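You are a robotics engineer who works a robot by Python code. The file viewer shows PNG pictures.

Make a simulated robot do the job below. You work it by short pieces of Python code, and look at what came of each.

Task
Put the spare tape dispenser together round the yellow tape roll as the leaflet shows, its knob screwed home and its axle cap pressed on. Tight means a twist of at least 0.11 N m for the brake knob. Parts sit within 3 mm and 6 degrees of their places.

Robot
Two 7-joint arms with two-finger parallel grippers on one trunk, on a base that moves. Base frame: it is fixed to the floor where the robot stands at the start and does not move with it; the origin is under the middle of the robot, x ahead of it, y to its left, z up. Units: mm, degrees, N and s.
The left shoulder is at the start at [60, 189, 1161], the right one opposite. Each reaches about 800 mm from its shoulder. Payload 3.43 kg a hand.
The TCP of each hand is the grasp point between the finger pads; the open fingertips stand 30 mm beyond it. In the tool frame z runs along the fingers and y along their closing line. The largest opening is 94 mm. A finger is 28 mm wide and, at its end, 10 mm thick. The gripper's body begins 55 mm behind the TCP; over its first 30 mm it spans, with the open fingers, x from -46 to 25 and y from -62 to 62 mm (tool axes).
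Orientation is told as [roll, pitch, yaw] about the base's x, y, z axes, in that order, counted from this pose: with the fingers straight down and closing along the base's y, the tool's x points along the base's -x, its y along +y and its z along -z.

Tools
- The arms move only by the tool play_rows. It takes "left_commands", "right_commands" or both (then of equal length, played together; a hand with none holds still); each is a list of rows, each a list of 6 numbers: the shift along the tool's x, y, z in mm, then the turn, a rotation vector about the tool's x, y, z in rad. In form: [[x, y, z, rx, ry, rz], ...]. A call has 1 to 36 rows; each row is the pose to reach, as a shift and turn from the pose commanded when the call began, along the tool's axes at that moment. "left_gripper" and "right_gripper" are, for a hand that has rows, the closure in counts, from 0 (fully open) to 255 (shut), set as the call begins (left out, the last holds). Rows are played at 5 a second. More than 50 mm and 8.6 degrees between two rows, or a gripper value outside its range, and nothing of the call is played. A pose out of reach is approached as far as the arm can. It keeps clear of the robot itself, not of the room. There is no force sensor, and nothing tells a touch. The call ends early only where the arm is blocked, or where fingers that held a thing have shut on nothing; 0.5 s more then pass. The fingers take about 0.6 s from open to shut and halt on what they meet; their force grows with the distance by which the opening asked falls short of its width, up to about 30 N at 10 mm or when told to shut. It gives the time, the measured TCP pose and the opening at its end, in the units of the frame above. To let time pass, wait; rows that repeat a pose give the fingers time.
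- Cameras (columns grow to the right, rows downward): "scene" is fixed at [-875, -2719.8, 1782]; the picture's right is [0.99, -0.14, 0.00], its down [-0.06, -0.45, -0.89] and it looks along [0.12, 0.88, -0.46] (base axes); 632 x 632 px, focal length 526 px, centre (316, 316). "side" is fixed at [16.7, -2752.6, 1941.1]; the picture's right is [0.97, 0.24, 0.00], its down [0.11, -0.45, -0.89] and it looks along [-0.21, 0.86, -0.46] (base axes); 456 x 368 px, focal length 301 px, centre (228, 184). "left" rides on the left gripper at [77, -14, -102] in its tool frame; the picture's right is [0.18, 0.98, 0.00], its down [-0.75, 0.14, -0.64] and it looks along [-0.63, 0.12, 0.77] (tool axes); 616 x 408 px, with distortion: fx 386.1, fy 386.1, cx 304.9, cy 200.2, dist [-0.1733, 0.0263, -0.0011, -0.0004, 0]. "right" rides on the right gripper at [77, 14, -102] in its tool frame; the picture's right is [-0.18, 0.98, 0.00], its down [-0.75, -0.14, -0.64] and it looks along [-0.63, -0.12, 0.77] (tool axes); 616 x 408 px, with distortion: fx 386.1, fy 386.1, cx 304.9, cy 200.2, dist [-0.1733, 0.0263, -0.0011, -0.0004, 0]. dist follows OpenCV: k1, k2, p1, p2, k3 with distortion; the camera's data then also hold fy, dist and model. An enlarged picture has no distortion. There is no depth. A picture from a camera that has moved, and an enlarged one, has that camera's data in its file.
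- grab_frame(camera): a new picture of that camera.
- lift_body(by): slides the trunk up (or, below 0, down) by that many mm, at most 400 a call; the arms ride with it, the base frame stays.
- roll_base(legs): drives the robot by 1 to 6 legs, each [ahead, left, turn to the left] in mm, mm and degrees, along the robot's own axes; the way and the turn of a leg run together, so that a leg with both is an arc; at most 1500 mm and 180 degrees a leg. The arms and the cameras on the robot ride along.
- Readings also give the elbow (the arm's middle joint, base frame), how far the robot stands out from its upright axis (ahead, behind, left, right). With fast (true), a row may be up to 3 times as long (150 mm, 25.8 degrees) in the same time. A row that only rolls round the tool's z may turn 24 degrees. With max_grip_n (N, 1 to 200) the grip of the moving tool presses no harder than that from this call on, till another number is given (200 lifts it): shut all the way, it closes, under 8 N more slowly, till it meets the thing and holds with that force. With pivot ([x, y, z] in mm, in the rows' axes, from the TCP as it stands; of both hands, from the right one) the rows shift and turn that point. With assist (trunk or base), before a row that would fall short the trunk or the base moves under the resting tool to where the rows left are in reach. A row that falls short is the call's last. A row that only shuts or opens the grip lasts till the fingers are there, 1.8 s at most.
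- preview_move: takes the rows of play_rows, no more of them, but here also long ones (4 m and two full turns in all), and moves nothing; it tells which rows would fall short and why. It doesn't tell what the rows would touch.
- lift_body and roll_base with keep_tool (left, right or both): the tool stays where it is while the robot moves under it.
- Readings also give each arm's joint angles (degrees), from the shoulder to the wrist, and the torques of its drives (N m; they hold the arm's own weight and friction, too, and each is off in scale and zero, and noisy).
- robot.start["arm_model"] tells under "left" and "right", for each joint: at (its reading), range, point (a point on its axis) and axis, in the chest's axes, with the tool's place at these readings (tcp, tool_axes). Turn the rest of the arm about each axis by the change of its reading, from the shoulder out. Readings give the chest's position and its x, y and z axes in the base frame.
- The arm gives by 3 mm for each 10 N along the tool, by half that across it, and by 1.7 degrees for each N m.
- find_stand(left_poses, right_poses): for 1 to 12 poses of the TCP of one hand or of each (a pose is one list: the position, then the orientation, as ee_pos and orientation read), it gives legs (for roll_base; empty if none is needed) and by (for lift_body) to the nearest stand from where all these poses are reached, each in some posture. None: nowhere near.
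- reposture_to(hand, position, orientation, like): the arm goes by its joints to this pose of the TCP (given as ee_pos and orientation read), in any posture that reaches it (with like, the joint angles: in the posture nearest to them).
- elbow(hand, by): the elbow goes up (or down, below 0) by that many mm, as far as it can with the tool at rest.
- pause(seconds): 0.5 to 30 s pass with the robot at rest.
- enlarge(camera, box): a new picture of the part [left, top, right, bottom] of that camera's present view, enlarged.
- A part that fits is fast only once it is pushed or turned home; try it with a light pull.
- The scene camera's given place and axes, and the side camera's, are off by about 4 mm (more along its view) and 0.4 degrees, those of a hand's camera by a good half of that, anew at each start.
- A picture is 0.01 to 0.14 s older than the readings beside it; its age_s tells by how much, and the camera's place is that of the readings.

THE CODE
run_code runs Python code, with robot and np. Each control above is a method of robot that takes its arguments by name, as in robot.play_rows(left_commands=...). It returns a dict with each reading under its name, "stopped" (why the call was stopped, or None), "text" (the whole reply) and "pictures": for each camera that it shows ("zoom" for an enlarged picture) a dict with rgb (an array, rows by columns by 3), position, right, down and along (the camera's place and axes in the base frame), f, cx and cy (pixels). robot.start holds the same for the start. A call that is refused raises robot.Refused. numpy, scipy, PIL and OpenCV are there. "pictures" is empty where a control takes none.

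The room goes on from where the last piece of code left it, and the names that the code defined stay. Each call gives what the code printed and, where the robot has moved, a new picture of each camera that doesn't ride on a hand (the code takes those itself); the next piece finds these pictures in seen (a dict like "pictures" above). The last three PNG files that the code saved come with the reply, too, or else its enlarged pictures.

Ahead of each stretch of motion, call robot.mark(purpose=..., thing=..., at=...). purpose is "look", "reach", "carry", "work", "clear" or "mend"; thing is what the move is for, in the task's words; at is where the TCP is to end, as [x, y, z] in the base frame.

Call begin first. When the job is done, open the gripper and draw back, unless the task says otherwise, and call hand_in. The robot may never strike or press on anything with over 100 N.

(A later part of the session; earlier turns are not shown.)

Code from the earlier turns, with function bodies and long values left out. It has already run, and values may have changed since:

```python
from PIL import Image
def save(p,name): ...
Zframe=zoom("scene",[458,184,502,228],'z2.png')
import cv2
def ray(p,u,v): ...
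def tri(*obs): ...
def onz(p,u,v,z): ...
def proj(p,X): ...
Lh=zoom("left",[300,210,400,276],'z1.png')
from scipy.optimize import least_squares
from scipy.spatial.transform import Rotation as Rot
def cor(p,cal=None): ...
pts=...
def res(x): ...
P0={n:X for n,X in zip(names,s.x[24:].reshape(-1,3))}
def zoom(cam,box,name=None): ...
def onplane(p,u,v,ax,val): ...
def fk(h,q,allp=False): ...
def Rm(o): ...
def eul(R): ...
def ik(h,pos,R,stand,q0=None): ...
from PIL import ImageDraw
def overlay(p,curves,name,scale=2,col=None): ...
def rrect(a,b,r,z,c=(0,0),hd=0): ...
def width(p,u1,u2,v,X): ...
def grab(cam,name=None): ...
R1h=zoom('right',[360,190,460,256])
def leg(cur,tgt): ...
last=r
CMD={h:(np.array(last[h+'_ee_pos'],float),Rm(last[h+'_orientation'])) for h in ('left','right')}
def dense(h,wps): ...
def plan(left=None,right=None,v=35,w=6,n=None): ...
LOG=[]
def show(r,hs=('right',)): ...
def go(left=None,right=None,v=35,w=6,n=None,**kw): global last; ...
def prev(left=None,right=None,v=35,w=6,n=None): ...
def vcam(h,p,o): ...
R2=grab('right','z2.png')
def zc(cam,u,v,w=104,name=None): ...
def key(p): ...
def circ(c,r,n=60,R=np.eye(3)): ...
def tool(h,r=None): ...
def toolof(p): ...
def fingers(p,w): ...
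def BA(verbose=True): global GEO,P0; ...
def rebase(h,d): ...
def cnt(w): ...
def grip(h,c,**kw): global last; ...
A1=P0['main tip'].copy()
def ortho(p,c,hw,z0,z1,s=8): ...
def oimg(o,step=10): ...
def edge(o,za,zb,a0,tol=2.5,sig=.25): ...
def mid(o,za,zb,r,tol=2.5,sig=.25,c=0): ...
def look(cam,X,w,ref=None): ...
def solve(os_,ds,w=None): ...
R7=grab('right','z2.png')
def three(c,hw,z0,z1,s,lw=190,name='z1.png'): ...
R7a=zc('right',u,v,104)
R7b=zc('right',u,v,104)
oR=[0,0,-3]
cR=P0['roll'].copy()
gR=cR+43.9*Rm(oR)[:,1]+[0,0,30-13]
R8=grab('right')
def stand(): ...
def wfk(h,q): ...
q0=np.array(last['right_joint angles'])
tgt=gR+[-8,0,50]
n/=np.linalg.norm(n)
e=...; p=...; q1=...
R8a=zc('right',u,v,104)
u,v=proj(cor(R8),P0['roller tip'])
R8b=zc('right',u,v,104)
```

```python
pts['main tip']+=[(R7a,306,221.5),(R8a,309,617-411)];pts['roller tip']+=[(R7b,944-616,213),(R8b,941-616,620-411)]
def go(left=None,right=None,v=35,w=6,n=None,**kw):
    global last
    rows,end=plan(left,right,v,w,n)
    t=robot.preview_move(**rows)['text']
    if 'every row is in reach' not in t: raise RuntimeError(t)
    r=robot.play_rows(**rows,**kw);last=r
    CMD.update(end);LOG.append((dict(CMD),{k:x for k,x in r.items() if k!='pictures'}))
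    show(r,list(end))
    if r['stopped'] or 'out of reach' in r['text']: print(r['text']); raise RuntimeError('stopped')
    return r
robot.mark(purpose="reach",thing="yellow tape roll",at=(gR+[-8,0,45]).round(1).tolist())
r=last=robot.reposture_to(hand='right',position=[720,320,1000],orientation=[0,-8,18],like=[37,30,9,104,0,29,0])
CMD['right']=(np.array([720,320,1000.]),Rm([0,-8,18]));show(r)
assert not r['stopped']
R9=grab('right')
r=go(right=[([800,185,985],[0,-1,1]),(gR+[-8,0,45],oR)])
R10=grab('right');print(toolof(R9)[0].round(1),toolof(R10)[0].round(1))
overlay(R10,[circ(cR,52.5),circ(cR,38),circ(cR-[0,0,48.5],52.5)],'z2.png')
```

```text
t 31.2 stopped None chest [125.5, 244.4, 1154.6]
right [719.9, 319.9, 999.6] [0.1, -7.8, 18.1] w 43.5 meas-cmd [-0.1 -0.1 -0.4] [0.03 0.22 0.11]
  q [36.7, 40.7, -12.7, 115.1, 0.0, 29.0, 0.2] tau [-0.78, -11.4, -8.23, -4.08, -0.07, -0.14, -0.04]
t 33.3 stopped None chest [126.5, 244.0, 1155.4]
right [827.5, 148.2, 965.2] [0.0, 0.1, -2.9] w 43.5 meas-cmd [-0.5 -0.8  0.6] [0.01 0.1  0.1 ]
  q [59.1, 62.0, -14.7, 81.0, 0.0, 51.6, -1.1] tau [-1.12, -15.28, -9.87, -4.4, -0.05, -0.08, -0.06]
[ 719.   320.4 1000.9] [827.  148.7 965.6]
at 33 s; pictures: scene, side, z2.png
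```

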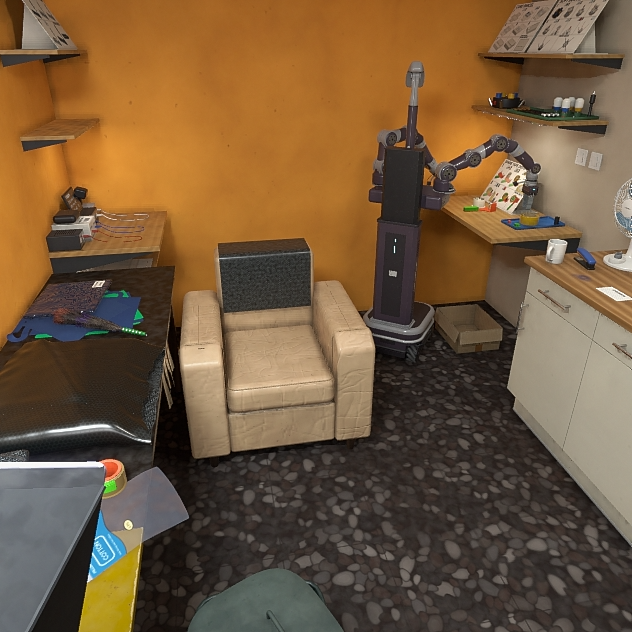

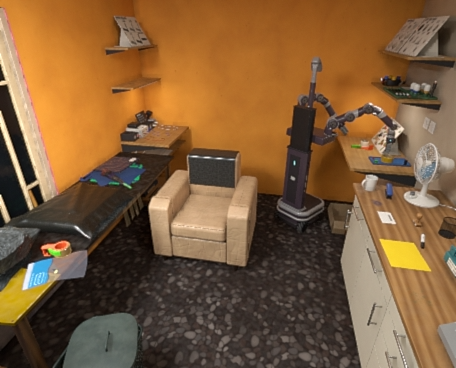

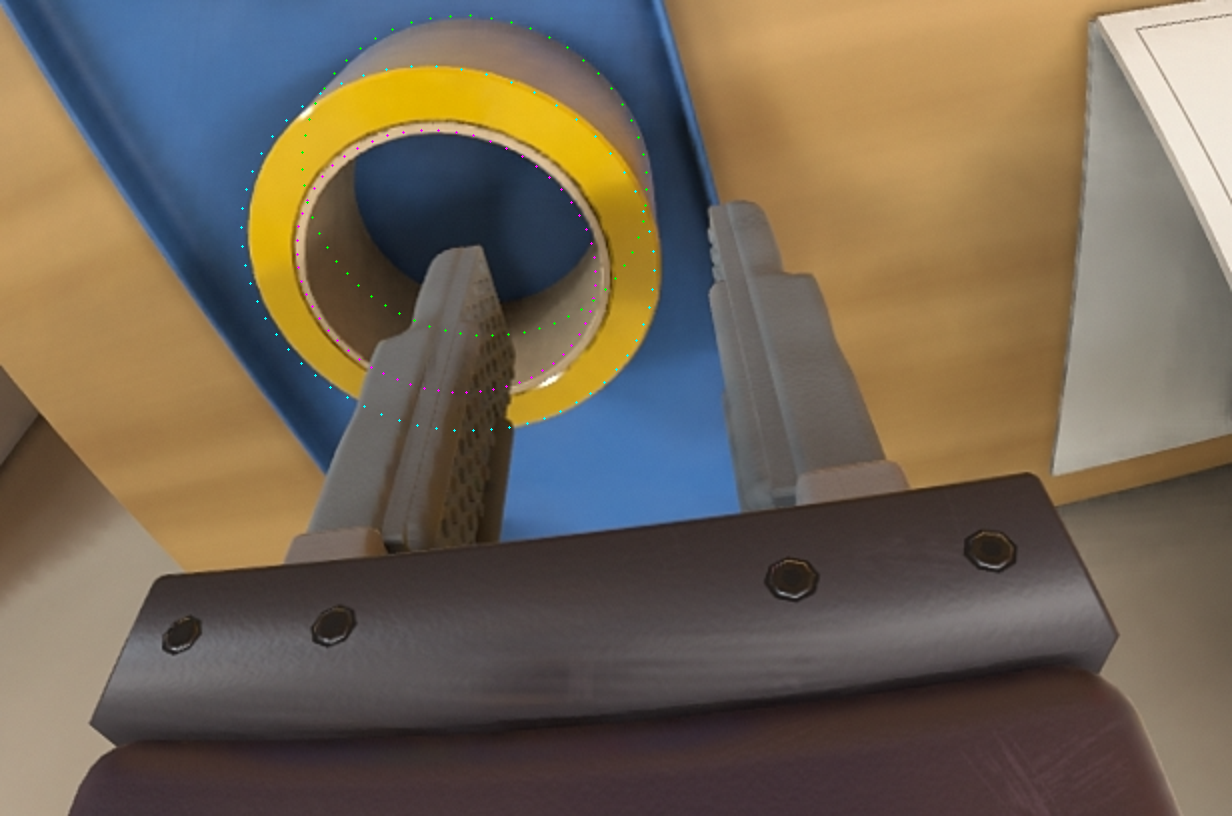

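```python
from scipy.ndimage import map_coordinates, gaussian_filter
def fitcirc(p,c,circles,mask=None,tilt=False,fixz=True,R0_=np.eye(3),rad=True,srch=(5,3,2),name=None):
    # circles: (radius, dz, [angle range]) round a common axis through c
    q=cor(p);im=[gaussian_filter(p['rgb'][...,k].astype(float),.8) for k in range(3)];H,W=im[0].shape
    x=np.zeros(5+len(circles));c=np.array(c,float)
    def model(x,i,t):
        R=Rot.from_rotvec(np.radians([x[3],x[4],0])).as_matrix()@R0_;r=circles[i][0]+x[5+i]
        return c+x[:3]+np.stack([r*np.cos(t),r*np.sin(t),0*t+circles[i][1]],1)@R.T
    for sr in srch:
        E=[]
        for i,cc in enumerate(circles):
            a,b=cc[2] if len(cc)>2 else (0,360);t=np.radians(np.arange(a,b,3.))
            uv=proj(q,model(x,i,t));tg=proj(q,model(x,i,t+.01))-uv;nn=np.stack([tg[:,1],-tg[:,0]],1);nn/=np.linalg.norm(nn,axis=1)[:,None]
            ok=(uv[:,0]>6)&(uv[:,0]<W-7)&(uv[:,1]>6)&(uv[:,1]<H-7)
            if mask is not None: ok&=map_coordinates(mask.astype(float),[uv[:,1],uv[:,0]],order=0)<.5
            t,uv,nn=t[ok],uv[ok],nn[ok];s=np.arange(-sr,sr+.01,.1);P=uv[:,None]+s[None,:,None]*nn[:,None]
            g=np.sqrt(sum(np.gradient(map_coordinates(k,[P[...,1],P[...,0]],order=3),axis=1)**2 for k in im));j=g.argmax(1)
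            ok=(j>0)&(j<len(s)-1)&(g.max(1)>.25);E.append((t[ok],P[np.arange(len(j)),j][ok],nn[ok]))
        pr=np.array([.01,.01,100 if fixz else .01]+[.01 if tilt else 100]*2+[1 if rad else 100]*len(circles))
        f=lambda x:np.concatenate([((np.atleast_2d(proj(q,model(x,i,t)))-e)*nn).sum(1) for i,(t,e,nn) in enumerate(E) if len(t)]+[x*pr])
        s=least_squares(f,x,loss='soft_l1',f_scale=.4);x=s.x
    cc=c+x[:3];R=Rot.from_rotvec(np.radians([x[3],x[4],0])).as_matrix()@R0_
    print('centre',cc.round(2),'tilt',x[3:5].round(2),'radii',[round(k[0]+d,2) for k,d in zip(circles,x[5:])],'n',[len(e[0]) for e in E],'med',np.median(abs(s.fun)).round(2))
    if name: overlay(p,[model(x,i,E[i][0]) for i in range(len(circles)) if len(E[i][0])],name)
    return cc,R
def fmask(p,w,m=1.5):
    t,R=toolof(p);M=np.zeros(p['rgb'].shape[:2],np.uint8)
    for s in(-1,1):
        for th,z0,z1,inn in((10,10,30,0),(16,-55,13,2)):
            B=np.array([[x,s*y,z] for x in(-14-m,14+m) for y in(w/2-m-inn,w/2+th+m) for z in np.linspace(z0,z1+m,5)])
            cv2.fillConvexPoly(M,cv2.convexHull(proj(cor(p),B@R.T+t).astype(np.int32)),1)
    return M
cc,_=fitcirc(R10,cR,[(52.4,0),(38.1,0)],fmask(R10,43.5))
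off=(np.array(last['right_ee_pos'])-toolof(R10)[0])/2
cR=cc+off;gR=cR+43.8*Rm(oR)[:,1]+[0,0,30-13.5]-[-.6,-.3,.6]
robot.mark(purpose="reach",thing="yellow tape roll",at=gR.round(1).tolist())
r=go(right=[(gR+[-1,0,22],oR),(gR,oR)],v=15)
R11=grab('right');print(toolof(R11)[0].round(1))
cc,_=fitcirc(R11,cR,[(52.4,0),(38.1,0)],fmask(R11,43.5),name='z1.png')
t,R=toolof(R11);print(R.T@(cc-t))
```

```text
centre [834.01 106.76 902.56] tilt [-0.  0.] radii [np.float64(52.39), np.float64(37.57)] n [98, 93] med 0.22
t 34.8 stopped None chest [126.6, 244.0, 1155.4]
right [837.7, 150.8, 918.8] [0.0, 0.1, -2.9] w 43.5 meas-cmd [0.5 0.3 0.5] [0.01 0.1  0.1 ]
  q [58.8, 68.0, -13.0, 76.4, 0.0, 48.5, -0.9] tau [-0.19, -15.14, -9.94, -4.52, 0.01, -0.05, -0.13]
[837.1 150.1 918.2]
centre [834.9  106.43 902.37] tilt [-0.  0.] radii [np.float64(52.21), np.float64(37.46)] n [94, 90] med 0.35
[ 9.73944838e-03 -4.37078226e+01  1.58837146e+01]
at 35 s; pictures: scene, side, z1.png
```

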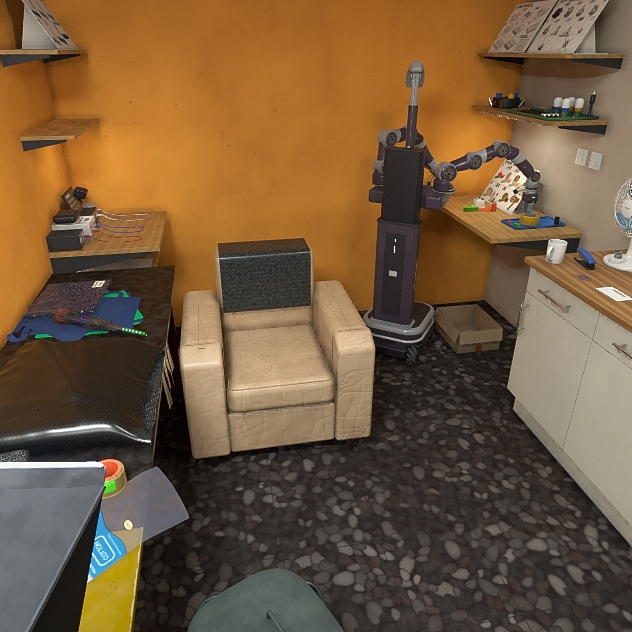

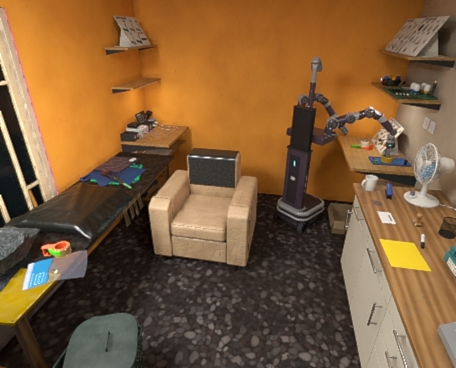

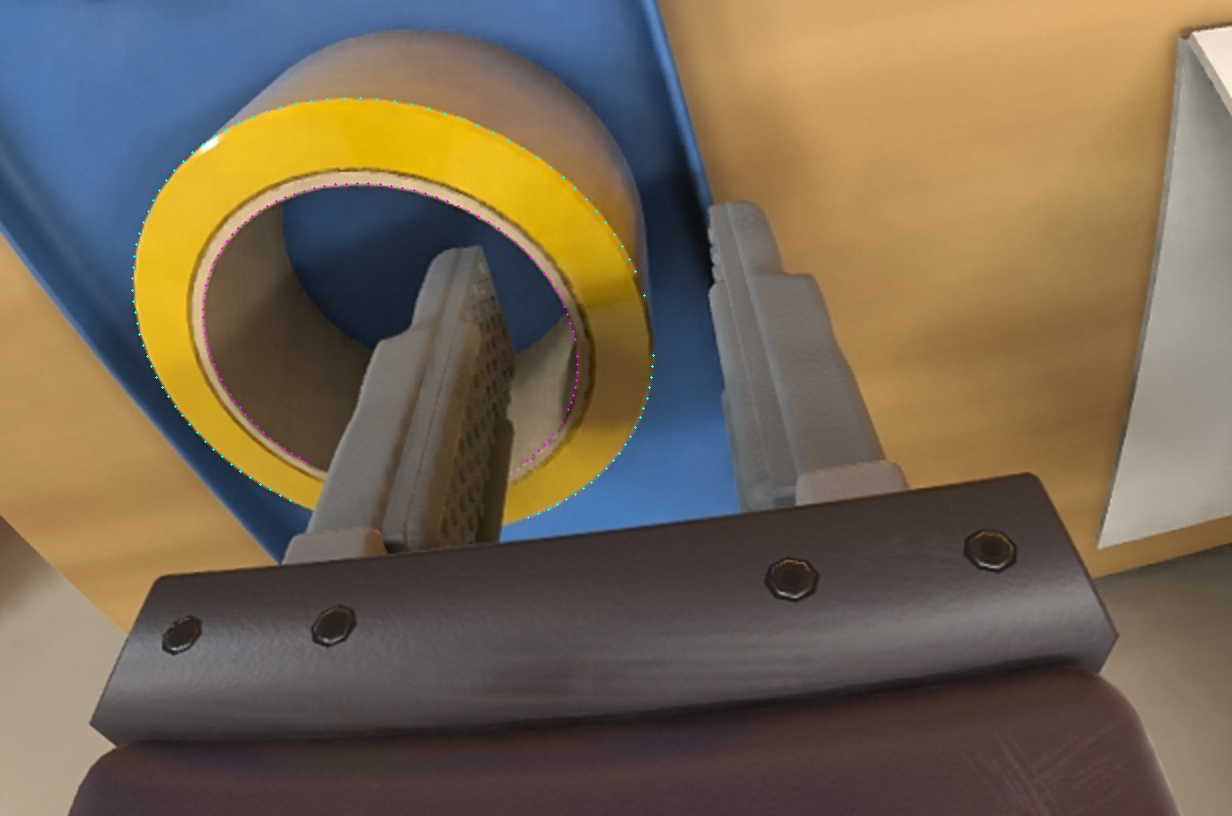

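```python
r=grip('right',255)
p=CMD['right'][0]
robot.mark(purpose="carry",thing="yellow tape roll",at=(p+[0,0,25]).round(1).tolist())
r=go(right=[(p+[0,0,25],oR)],v=12)
R12=grab('right');t,R=toolof(R12);print(t.round(1))
cc,Rr=fitcirc(R12,t+R@[0,-43.7,16.5],[(52.21,0),(37.46,0)],fmask(R12,r['right_gripper_width']),tilt=True,fixz=False,rad=False,srch=(6,4,3,2),name='z1.png')
print(R.T@(cc-t))
Zx=look('scene',cc,45);save(Zx,'z2.png')
```

```text
t 35.5 stopped None chest [126.8, 243.9, 1155.4]
right [838.1, 149.8, 917.3] [0.0, 0.1, -3.0] w 16.4 meas-cmd [ 0.9 -0.7 -1. ] [0.01 0.1  0.  ]
  q [58.8, 68.3, -13.1, 75.9, 0.0, 48.9, -0.8] tau [-0.81, -16.54, -10.67, -4.62, 0.04, 0.01, -0.13]
t 36.5 stopped None chest [126.8, 243.9, 1155.4]
right [837.1, 150.8, 943.6] [0.1, 0.2, -3.0] w 16.4 meas-cmd [-0.1  0.3  0.3] [ 0.11  0.19 -0.  ]
  q [58.8, 65.3, -13.5, 77.1, 0.2, 51.2, -0.9] tau [-1.05, -16.63, -10.8, -5.16, -0.06, 0.09, -0.08]
[836.2 150.5 943.5]
centre [832.4  107.29 928.77] tilt [0.44 0.07] radii [np.float64(52.21), np.float64(37.46)] n [79, 70] med 0.31
[  1.52686901 -43.36531481  14.66228084]
at 36 s; pictures: scene, side, z1.png, z2.png
```

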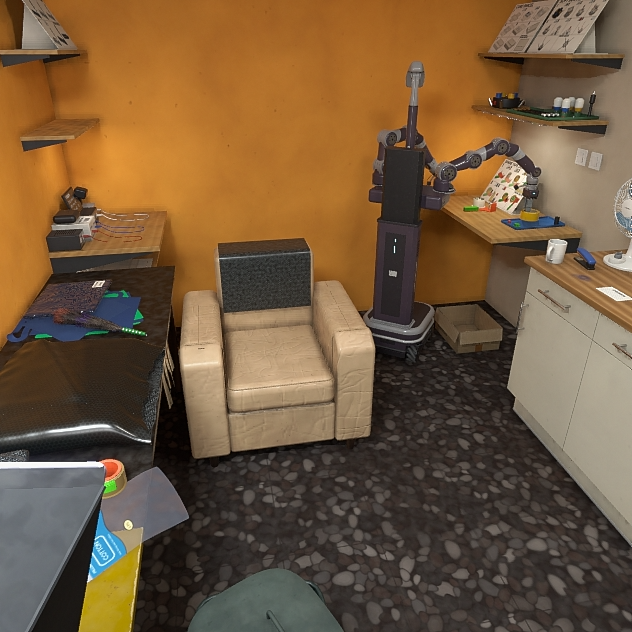

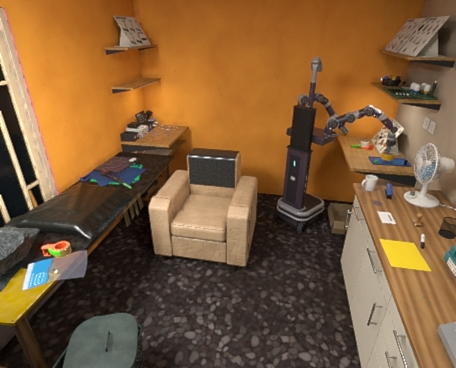

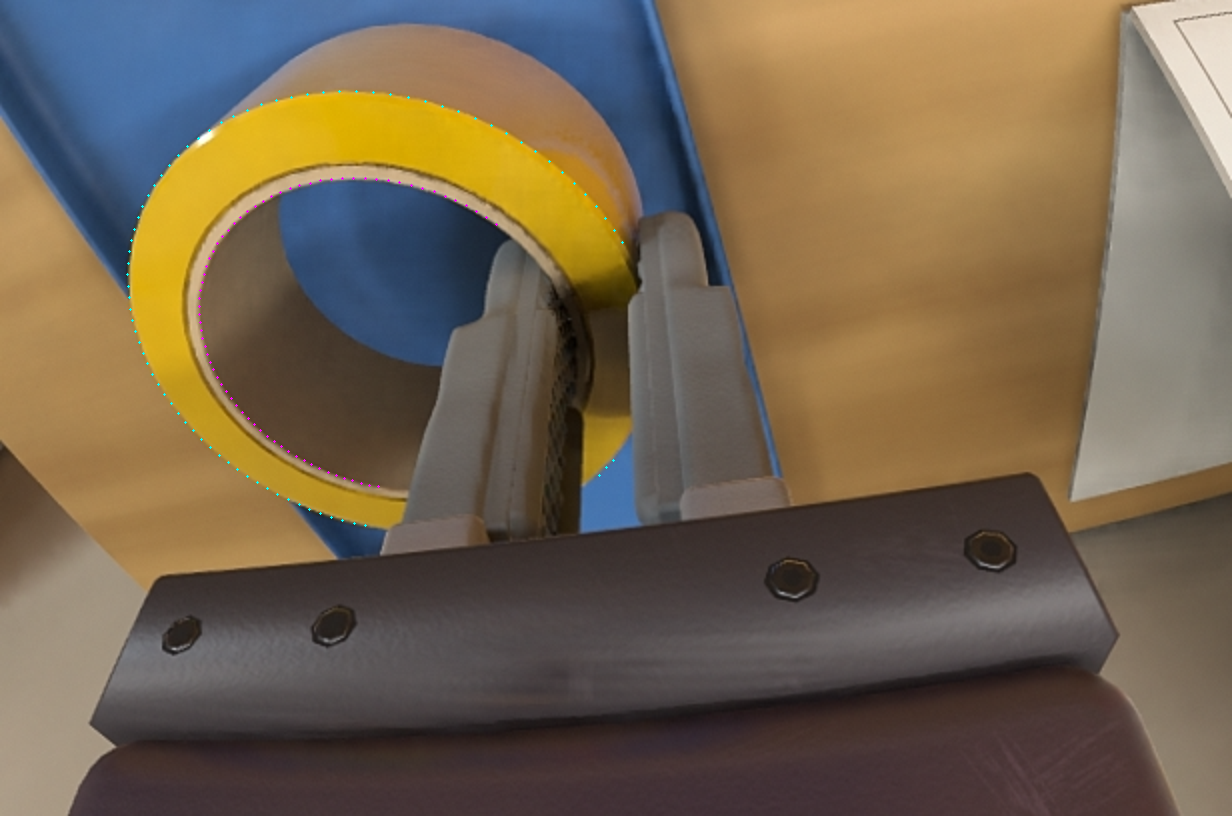

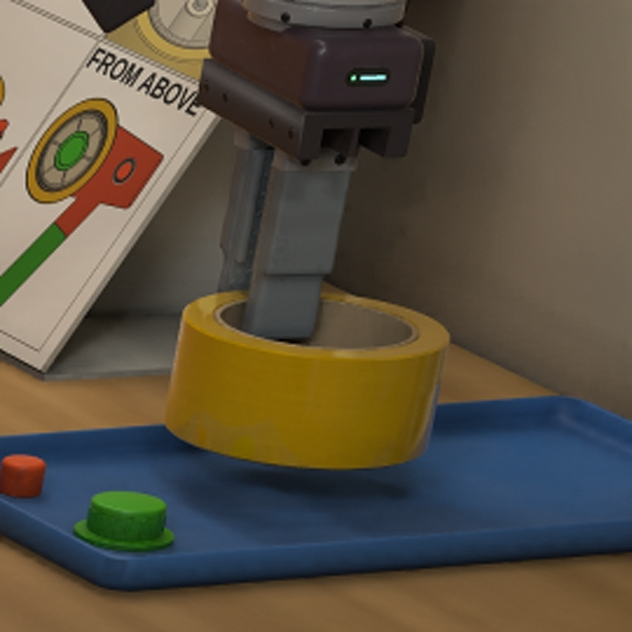

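```python
rollT=R.T@(cc-t)
BA(False);A1=P0['main tip'].copy();A2=P0['roller tip'].copy();print(A1,A2)
oP=[-.3,0,36]
tP=np.array([A1[0],A1[1],921+48.5])-Rm(oP)@rollT
robot.mark(purpose="carry",thing="yellow tape roll",at=tP.round(1).tolist())
r=go(right=[([805,178,972],[0,0,1]),([735,300,998],[0,0,16]),(tP+[4,-25,12],[-.3,0,35]),(tP,oP)],v=28)
R13=grab('right');t,R=toolof(R13);print(t.round(1))
cc,Rr=fitcirc(R13,t+R@rollT,[(52.21,0),(37.46,0)],fmask(R13,r['right_gripper_width']),tilt=True,fixz=False,rad=False,srch=(4,3,2),name='z2.png')
print(R.T@(cc-t))
oL,oZ,oS=three(A1,60,850,990,5,lw=250)
for o in (oL,oZ,oS): print(mid(o,880,895,37.3,sig=.4),mid(o,925,935,52.4,tol=4,sig=.4),mid(o,955,965,52.4,tol=4,sig=.4))
```

```text
scene [ 0.34  0.51  0.12  0.97  0.85 -0.6 ] [0.06 0.06 0.1  3.25 3.16 3.63]
side [ 0.02 -0.02 -0.33  3.93  1.64  2.28] [0.08 0.07 0.11 3.64 3.29 3.78]
left [-0.25 -0.14  0.05 -1.77 -0.47 -0.73] [0.11 0.08 0.04 0.23 0.4  0.97]
right [ 0.02  0.03 -0.14  1.17 -1.82 -4.36] [0.11 0.08 0.04 0.23 0.4  1.  ]
[ 24.54  39.4   21.63 -63.44  13.82  47.65  30.11]
cost 37.47103394780308 63
[693.96708109 499.27772029 916.06739991] [728.88903513 418.78033978 914.02266913]
t 41.0 stopped None chest [126.9, 246.2, 1156.4]
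right [671.0, 535.4, 983.6] [-0.1, 0.3, 36.0] w 16.4 meas-cmd [ 1.3  0.1 -0.3] [-0.01  0.36 -0.  ]
  q [10.4, 54.8, -9.7, 84.2, -0.2, 50.8, 8.6] tau [-0.46, -15.76, -10.26, -4.62, -0.01, -0.06, -0.12]
[668.7 536.3 983.4]
centre [692.92 500.52 969.03] tilt [0.44 0.48] radii [np.float64(52.21), np.float64(37.46)] n [76, 70] med 0.29
[  1.52014494 -43.15666205  14.49853944]
(0.72, 74.5) (0.11, 105.72) (2.43, 101.66)
(-0.08, 74.46) (0.26, 105.9) (0.36, 105.6)
(-0.93, 74.98) (-0.09, 105.95) (-0.32, 105.93)
at 41 s; pictures: scene, side, z2.png, z1.png
```

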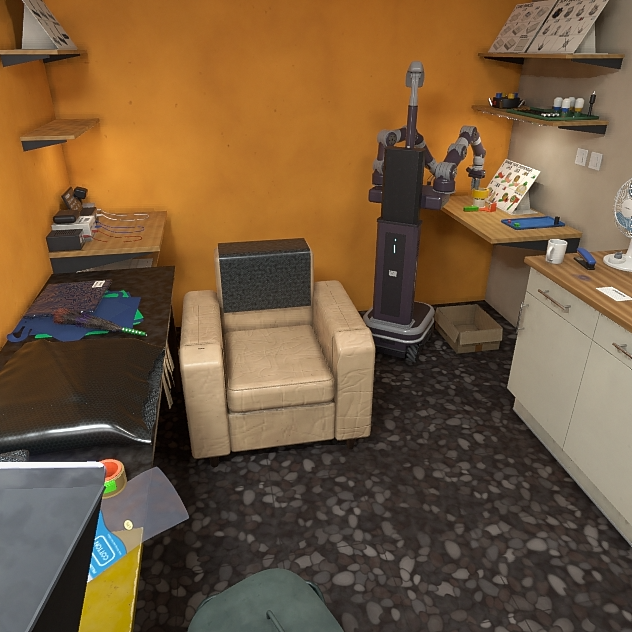

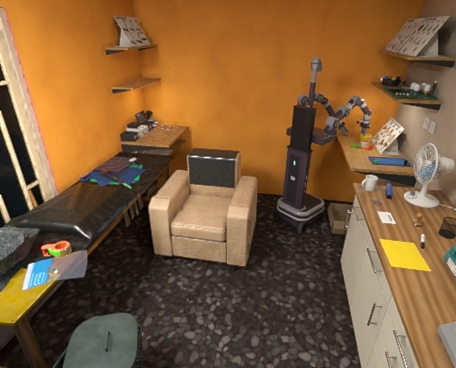

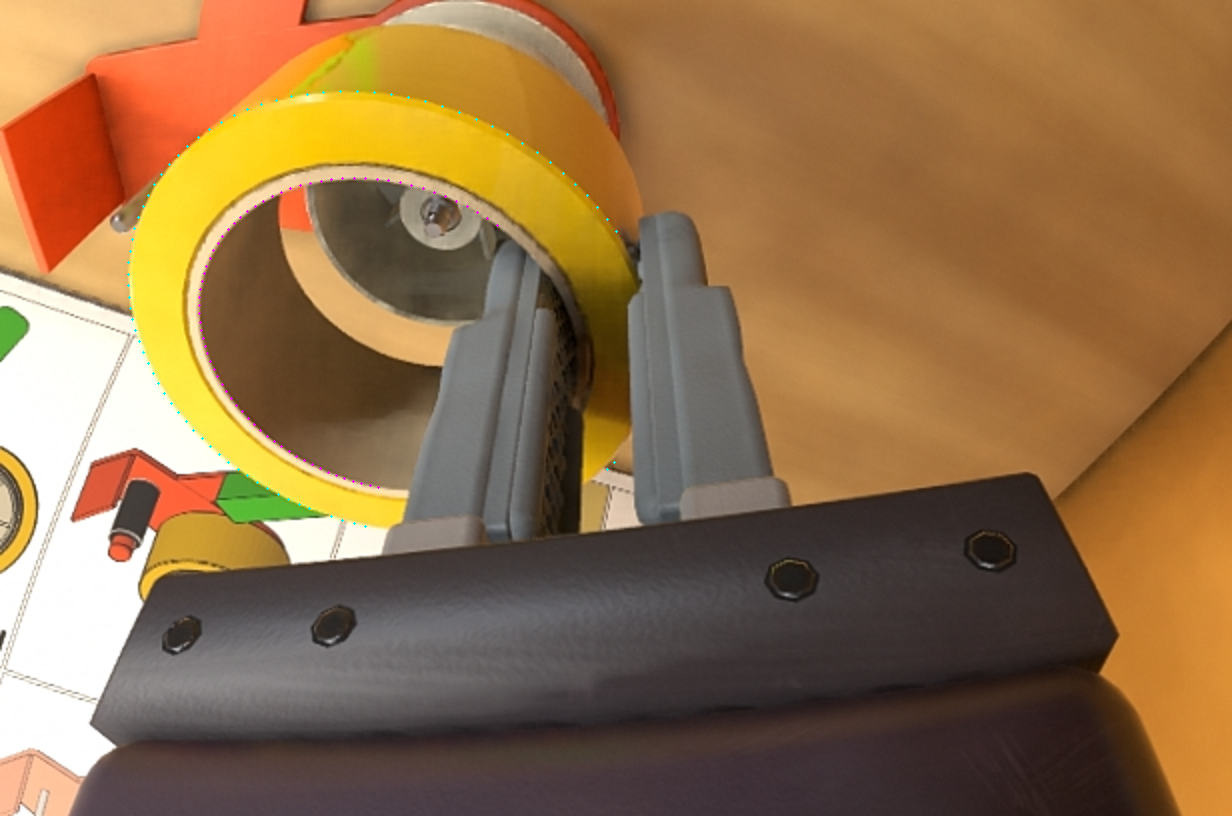

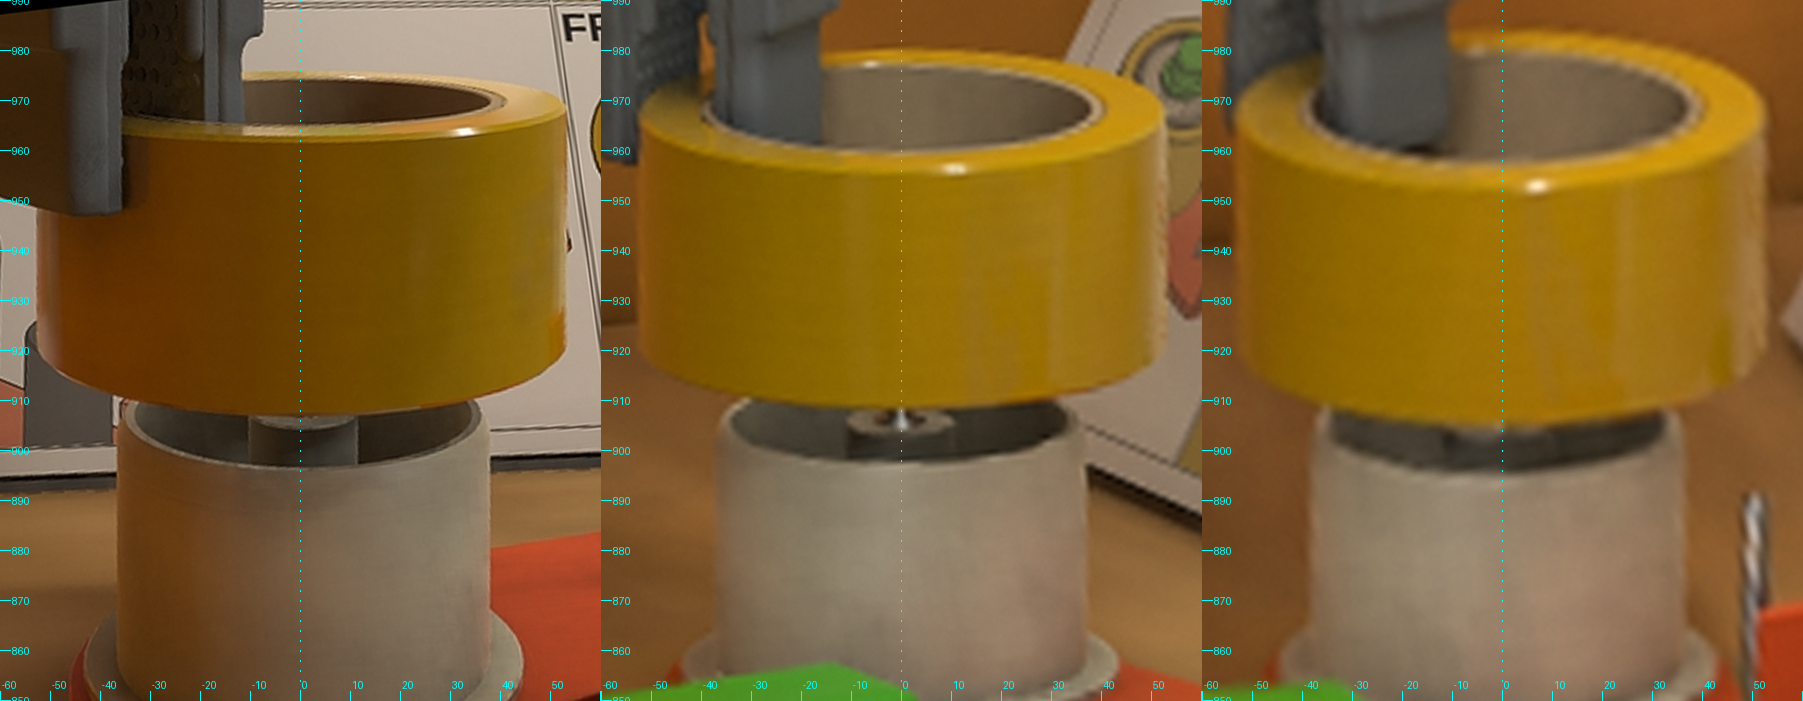

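```python
dl=solve((oL,oZ,oS),[mid(o,880,895,37.3,sig=.4)[0]-mid(o,925,940,52.7,sig=.4)[0] for o in (oL,oZ,oS)])
p=CMD['right'][0]+dl;oP=[-.6,-.1,36]
robot.mark(purpose="carry",thing="yellow tape roll",at=(p-[0,0,46]).round(1).tolist())
r=go(right=[(p+[-.2,.2,-7],oP),(p+[-.2,.2,-46],oP)],v=7)
R14=grab('right');t,R=toolof(R14);print(t.round(1))
cc,Rr=fitcirc(R14,t+R@rollT,[(52.21,0),(37.46,0)],fmask(R14,r['right_gripper_width']),tilt=True,fixz=False,rad=False,srch=(4,3,2),name='z2.png')
print(R.T@(cc-t))
oL,oZ,oS=three(A1,60,830,950,5,lw=250)
```

```text
shift [-0.71 -0.55] res [ 0.   -0.08  0.16]
t 43.2 stopped None chest [126.9, 246.2, 1156.4]
right [670.1, 536.0, 937.5] [-0.3, -0.2, 36.1] w 16.4 meas-cmd [ 1.3  1.  -0.4] [0.3 0.1 0.1]
  q [10.4, 58.3, -7.2, 83.8, -0.5, 44.8, 8.9] tau [-0.61, -15.94, -10.4, -4.38, -0.04, -0.02, -0.12]
[669.6 534.8 939.1]
centre [693.88 499.03 924.81] tilt [0.34 0.14] radii [np.float64(52.21), np.float64(37.46)] n [75, 70] med 0.3
[  1.49063569 -43.15066592  14.52117005]
at 43 s; pictures: scene, side, z2.png, z1.png
```

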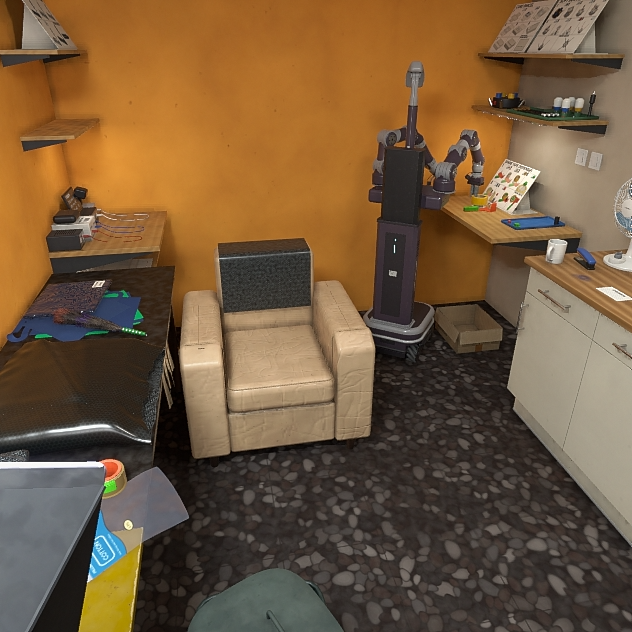

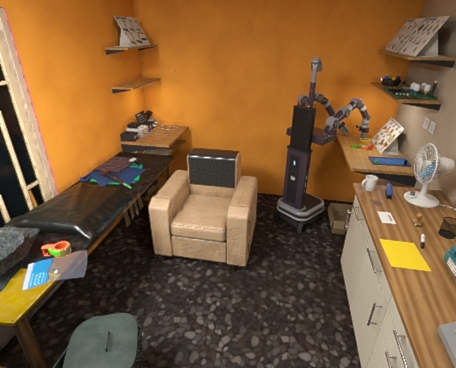

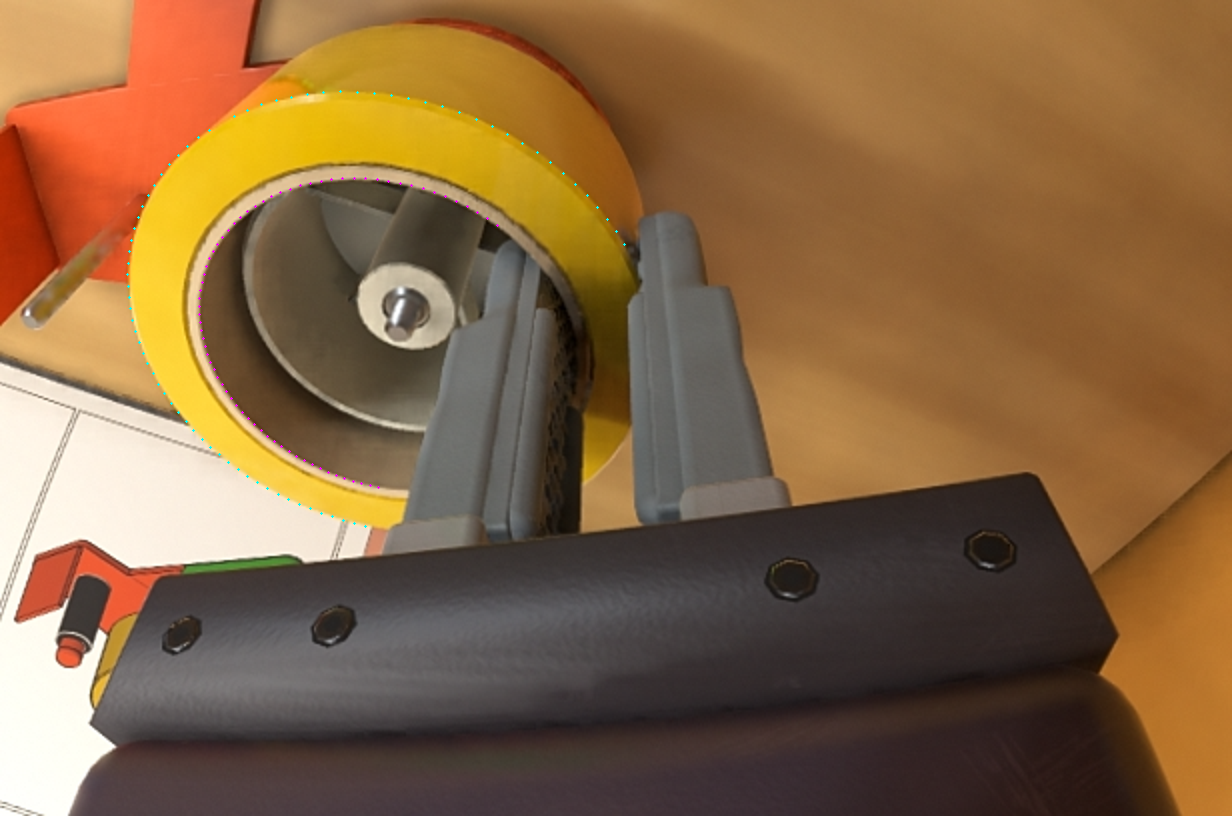

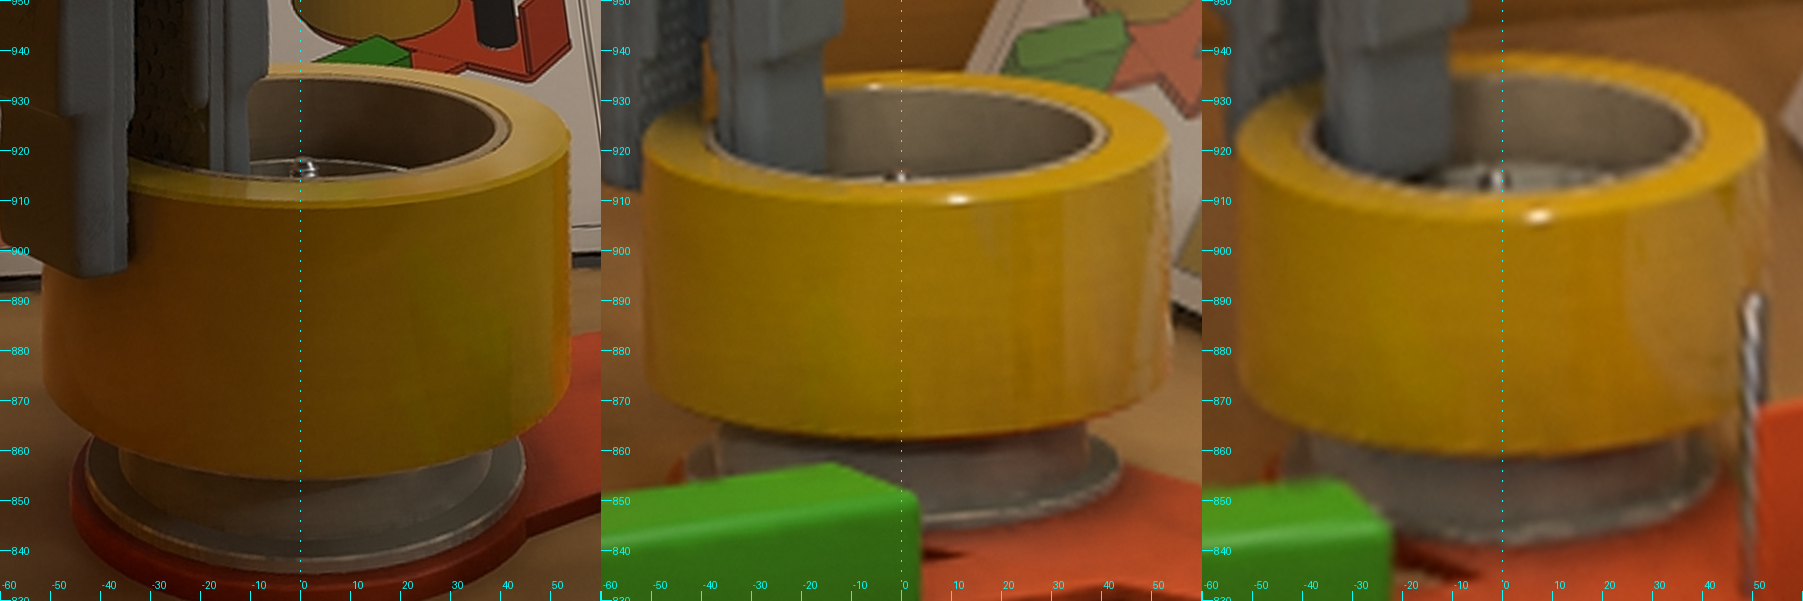

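```python
robot.mark(purpose="clear",thing="yellow tape roll",at=CMD['right'][0].round(1).tolist())
r=grip('right',cnt(44))
R15=grab('right','z2.png')
oL,oZ,oS=three(A1,60,830,950,5,lw=250)
u,v=proj(cor(R15),A1);R15a=zc('right',u,v,104);u,v=proj(cor(R15),A2);R15b=zc('right',u,v,104)
Image.fromarray(np.hstack([R15a['rgb'],R15b['rgb']])).save('z3.png')
print(proj(cor(R15a),A1),proj(cor(R15b),A2))
```

```text
t 43.8 stopped None chest [126.7, 246.1, 1156.5]
right [670.3, 535.7, 937.5] [-0.6, 0.4, 36.1] w 43.5 meas-cmd [ 1.5  0.7 -0.4] [-0.29  0.4   0.1 ]
  q [10.3, 58.7, -7.3, 83.2, -0.8, 45.6, 9.2] tau [-1.06, -14.61, -9.85, -4.18, -0.08, 0.0, -0.06]
[315.64485203 206.29017699] [115.43607088 208.90550313]
at 44 s; pictures: scene, side, z2.png, z1.png, z3.png
```

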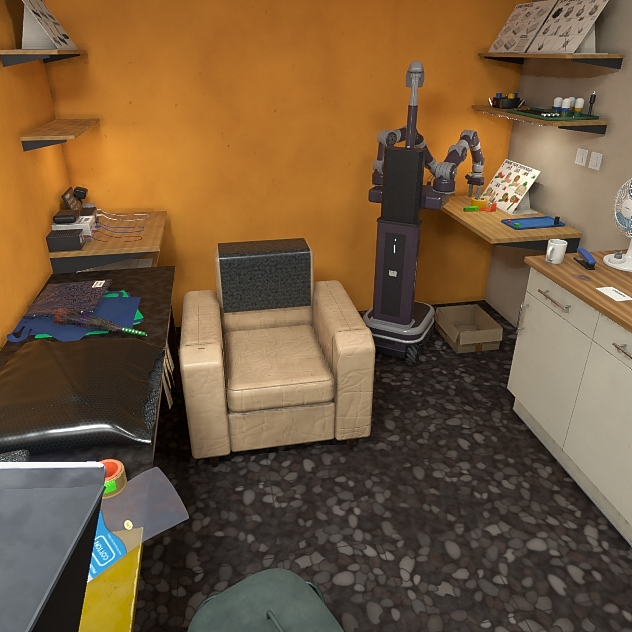

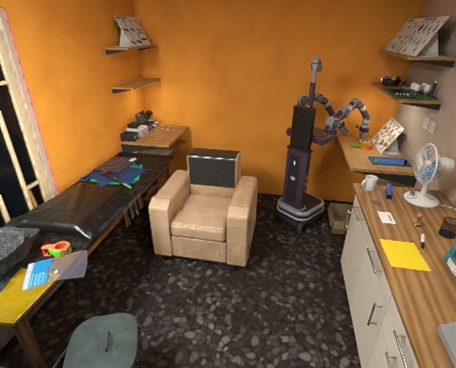

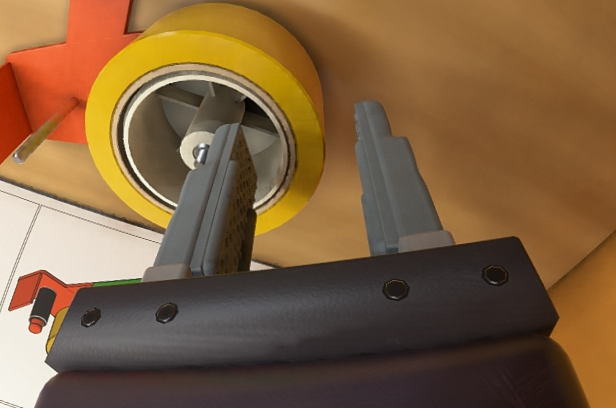

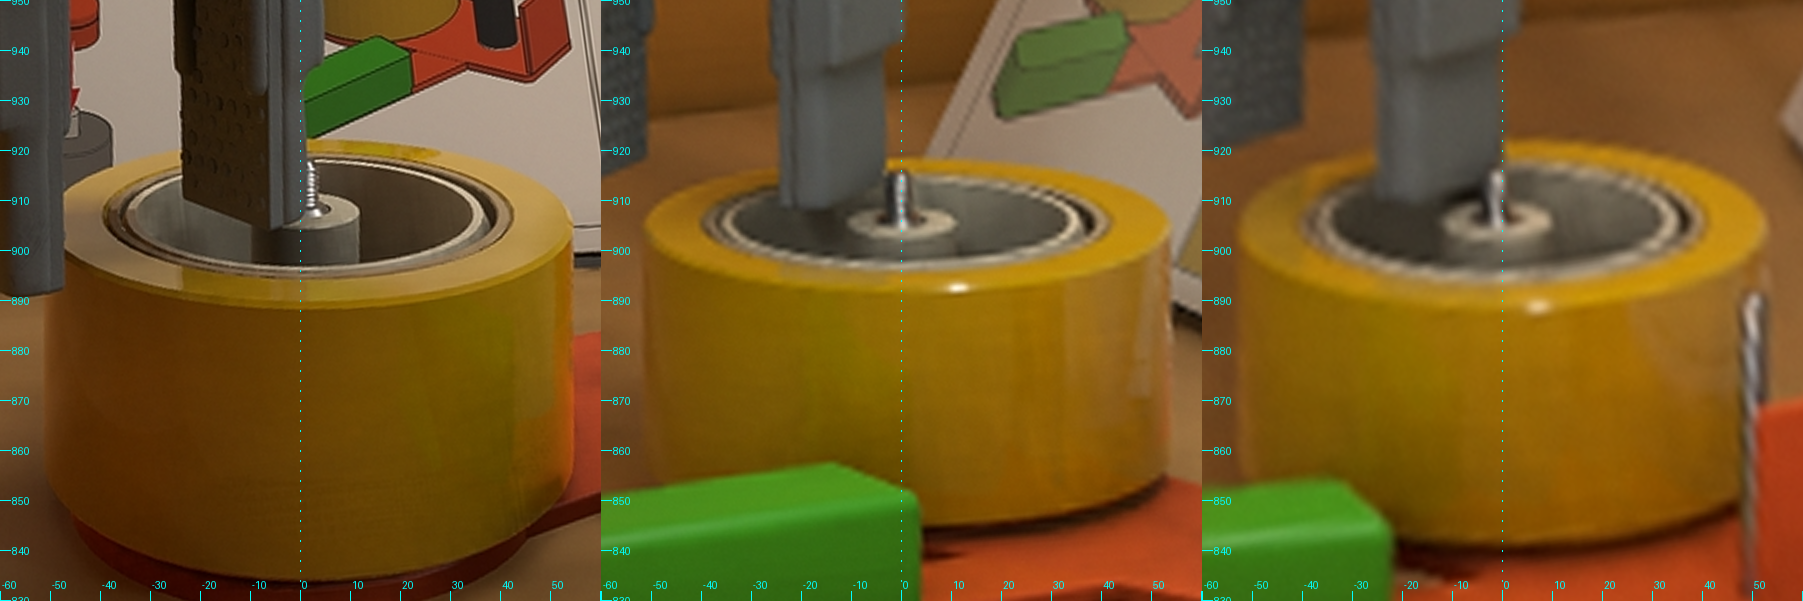

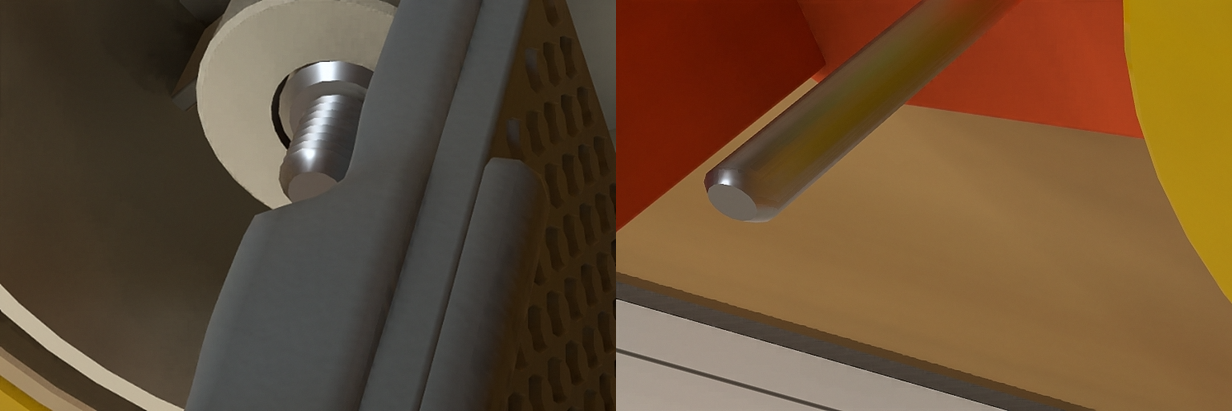

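```python
pts['roller tip'].append((R15b,732-616,202));pts['main tip'].append((R15a,313,194))
def topview(p,x0,x1,y0,y1,z,s=4,step=10):
    xs=np.arange(x0*s,x1*s+1)/s;ys=np.arange(y1*s,y0*s-1,-1)/s;X,Y=np.meshgrid(xs,ys)
    uv=proj(cor(p),np.stack([X.ravel(),Y.ravel(),X.ravel()*0+z],1)).reshape(len(ys),len(xs),2).astype(np.float32)
    im=Image.fromarray(cv2.remap(p['rgb'],uv[...,0],uv[...,1],cv2.INTER_CUBIC));d=ImageDraw.Draw(im)
    for x in range(x0,x1,step):
        d.text(((x-x0)*s,0),str(x),fill='cyan')
        for y in range(y0,y1,step): d.rectangle([(x-x0)*s,(y1-y)*s,(x-x0)*s+1,(y1-y)*s+1],fill='cyan')
    for y in range(y0,y1,step): d.text((0,(y1-y)*s-10),str(y),fill='cyan')
    return np.array(im)
L15=zc('left',230,55,160)
Image.fromarray(np.vstack([np.hstack([topview(p,540,690,380,470,877) for p in row]) for row in ((L15,R2),(R1h,Lh))])).save('z1.png')
o=ortho(Zframe,[610,420,0],70,835,900,8);Image.fromarray(oimg(o)).save('z2.png')
```

```text
at 44 s; pictures: z1.png, z2.png
```

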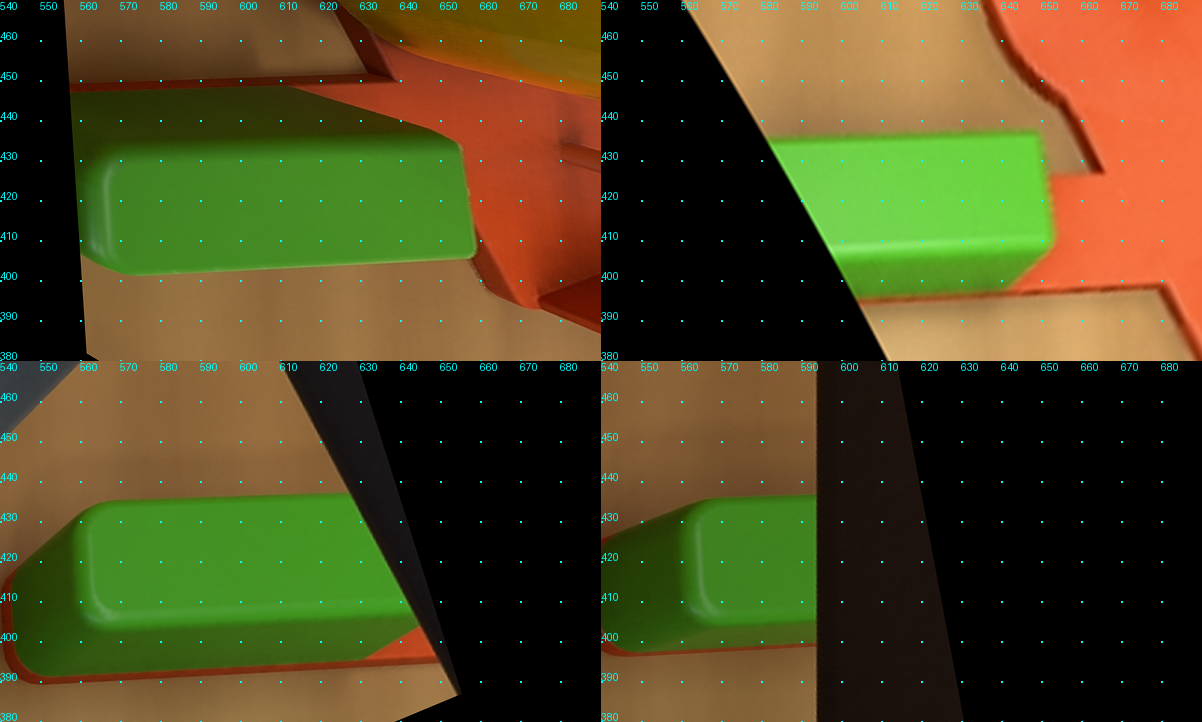

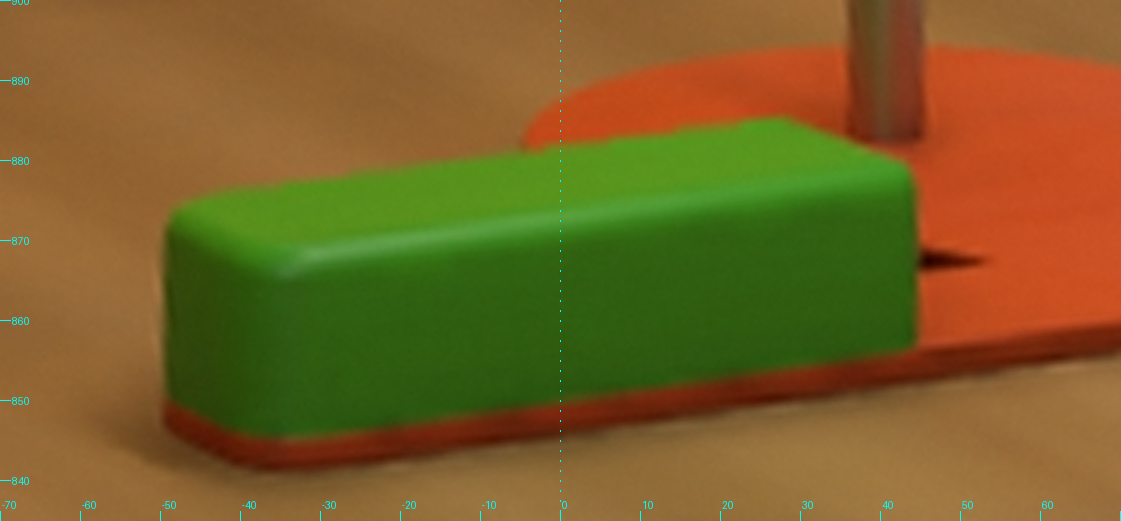

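```python
p=CMD['right'][0];cK=P0['knob'].copy();oK=[0,0,110]
tg=np.array([cK[0],cK[1]+3,925])
robot.mark(purpose="reach",thing="brake knob",at=tg.round(1).tolist())
r=go(right=[(p+[0,-3,28],[0,0,38]),([695,380,985],[0,0,64]),([730,130,965],[0,0,104]),(tg,oK)],v=40,w=7)
R16=grab('right');t,R=toolof(R16);print(t.round(1))
R16a=look('right',cK-[0,0,8],130,R16);R16b=look('right',P0['cap']-[0,0,7],104,R16)
overlay(R16a,[circ(cK,14.5),circ(cK-[0,0,14.5],19)],'z1.png');save(R16,'z2.png');save(R16b,'z3.png')
```

```text
t 47.7 stopped None chest [126.3, 242.8, 1154.8]
right [735.0, 61.7, 924.8] [0.2, -0.3, 109.7] w 43.5 meas-cmd [-0.7 -1.5 -0.2] [ 0.21  0.29 -0.3 ]
  q [71.2, 48.2, 1.1, 97.5, 0.4, 33.4, -126.2] tau [-1.06, -13.81, -8.93, -3.19, -0.08, -0.08, -0.06]
[733.1  62.  925.9]
at 48 s; pictures: scene, side, z1.png, z2.png, z3.png
```

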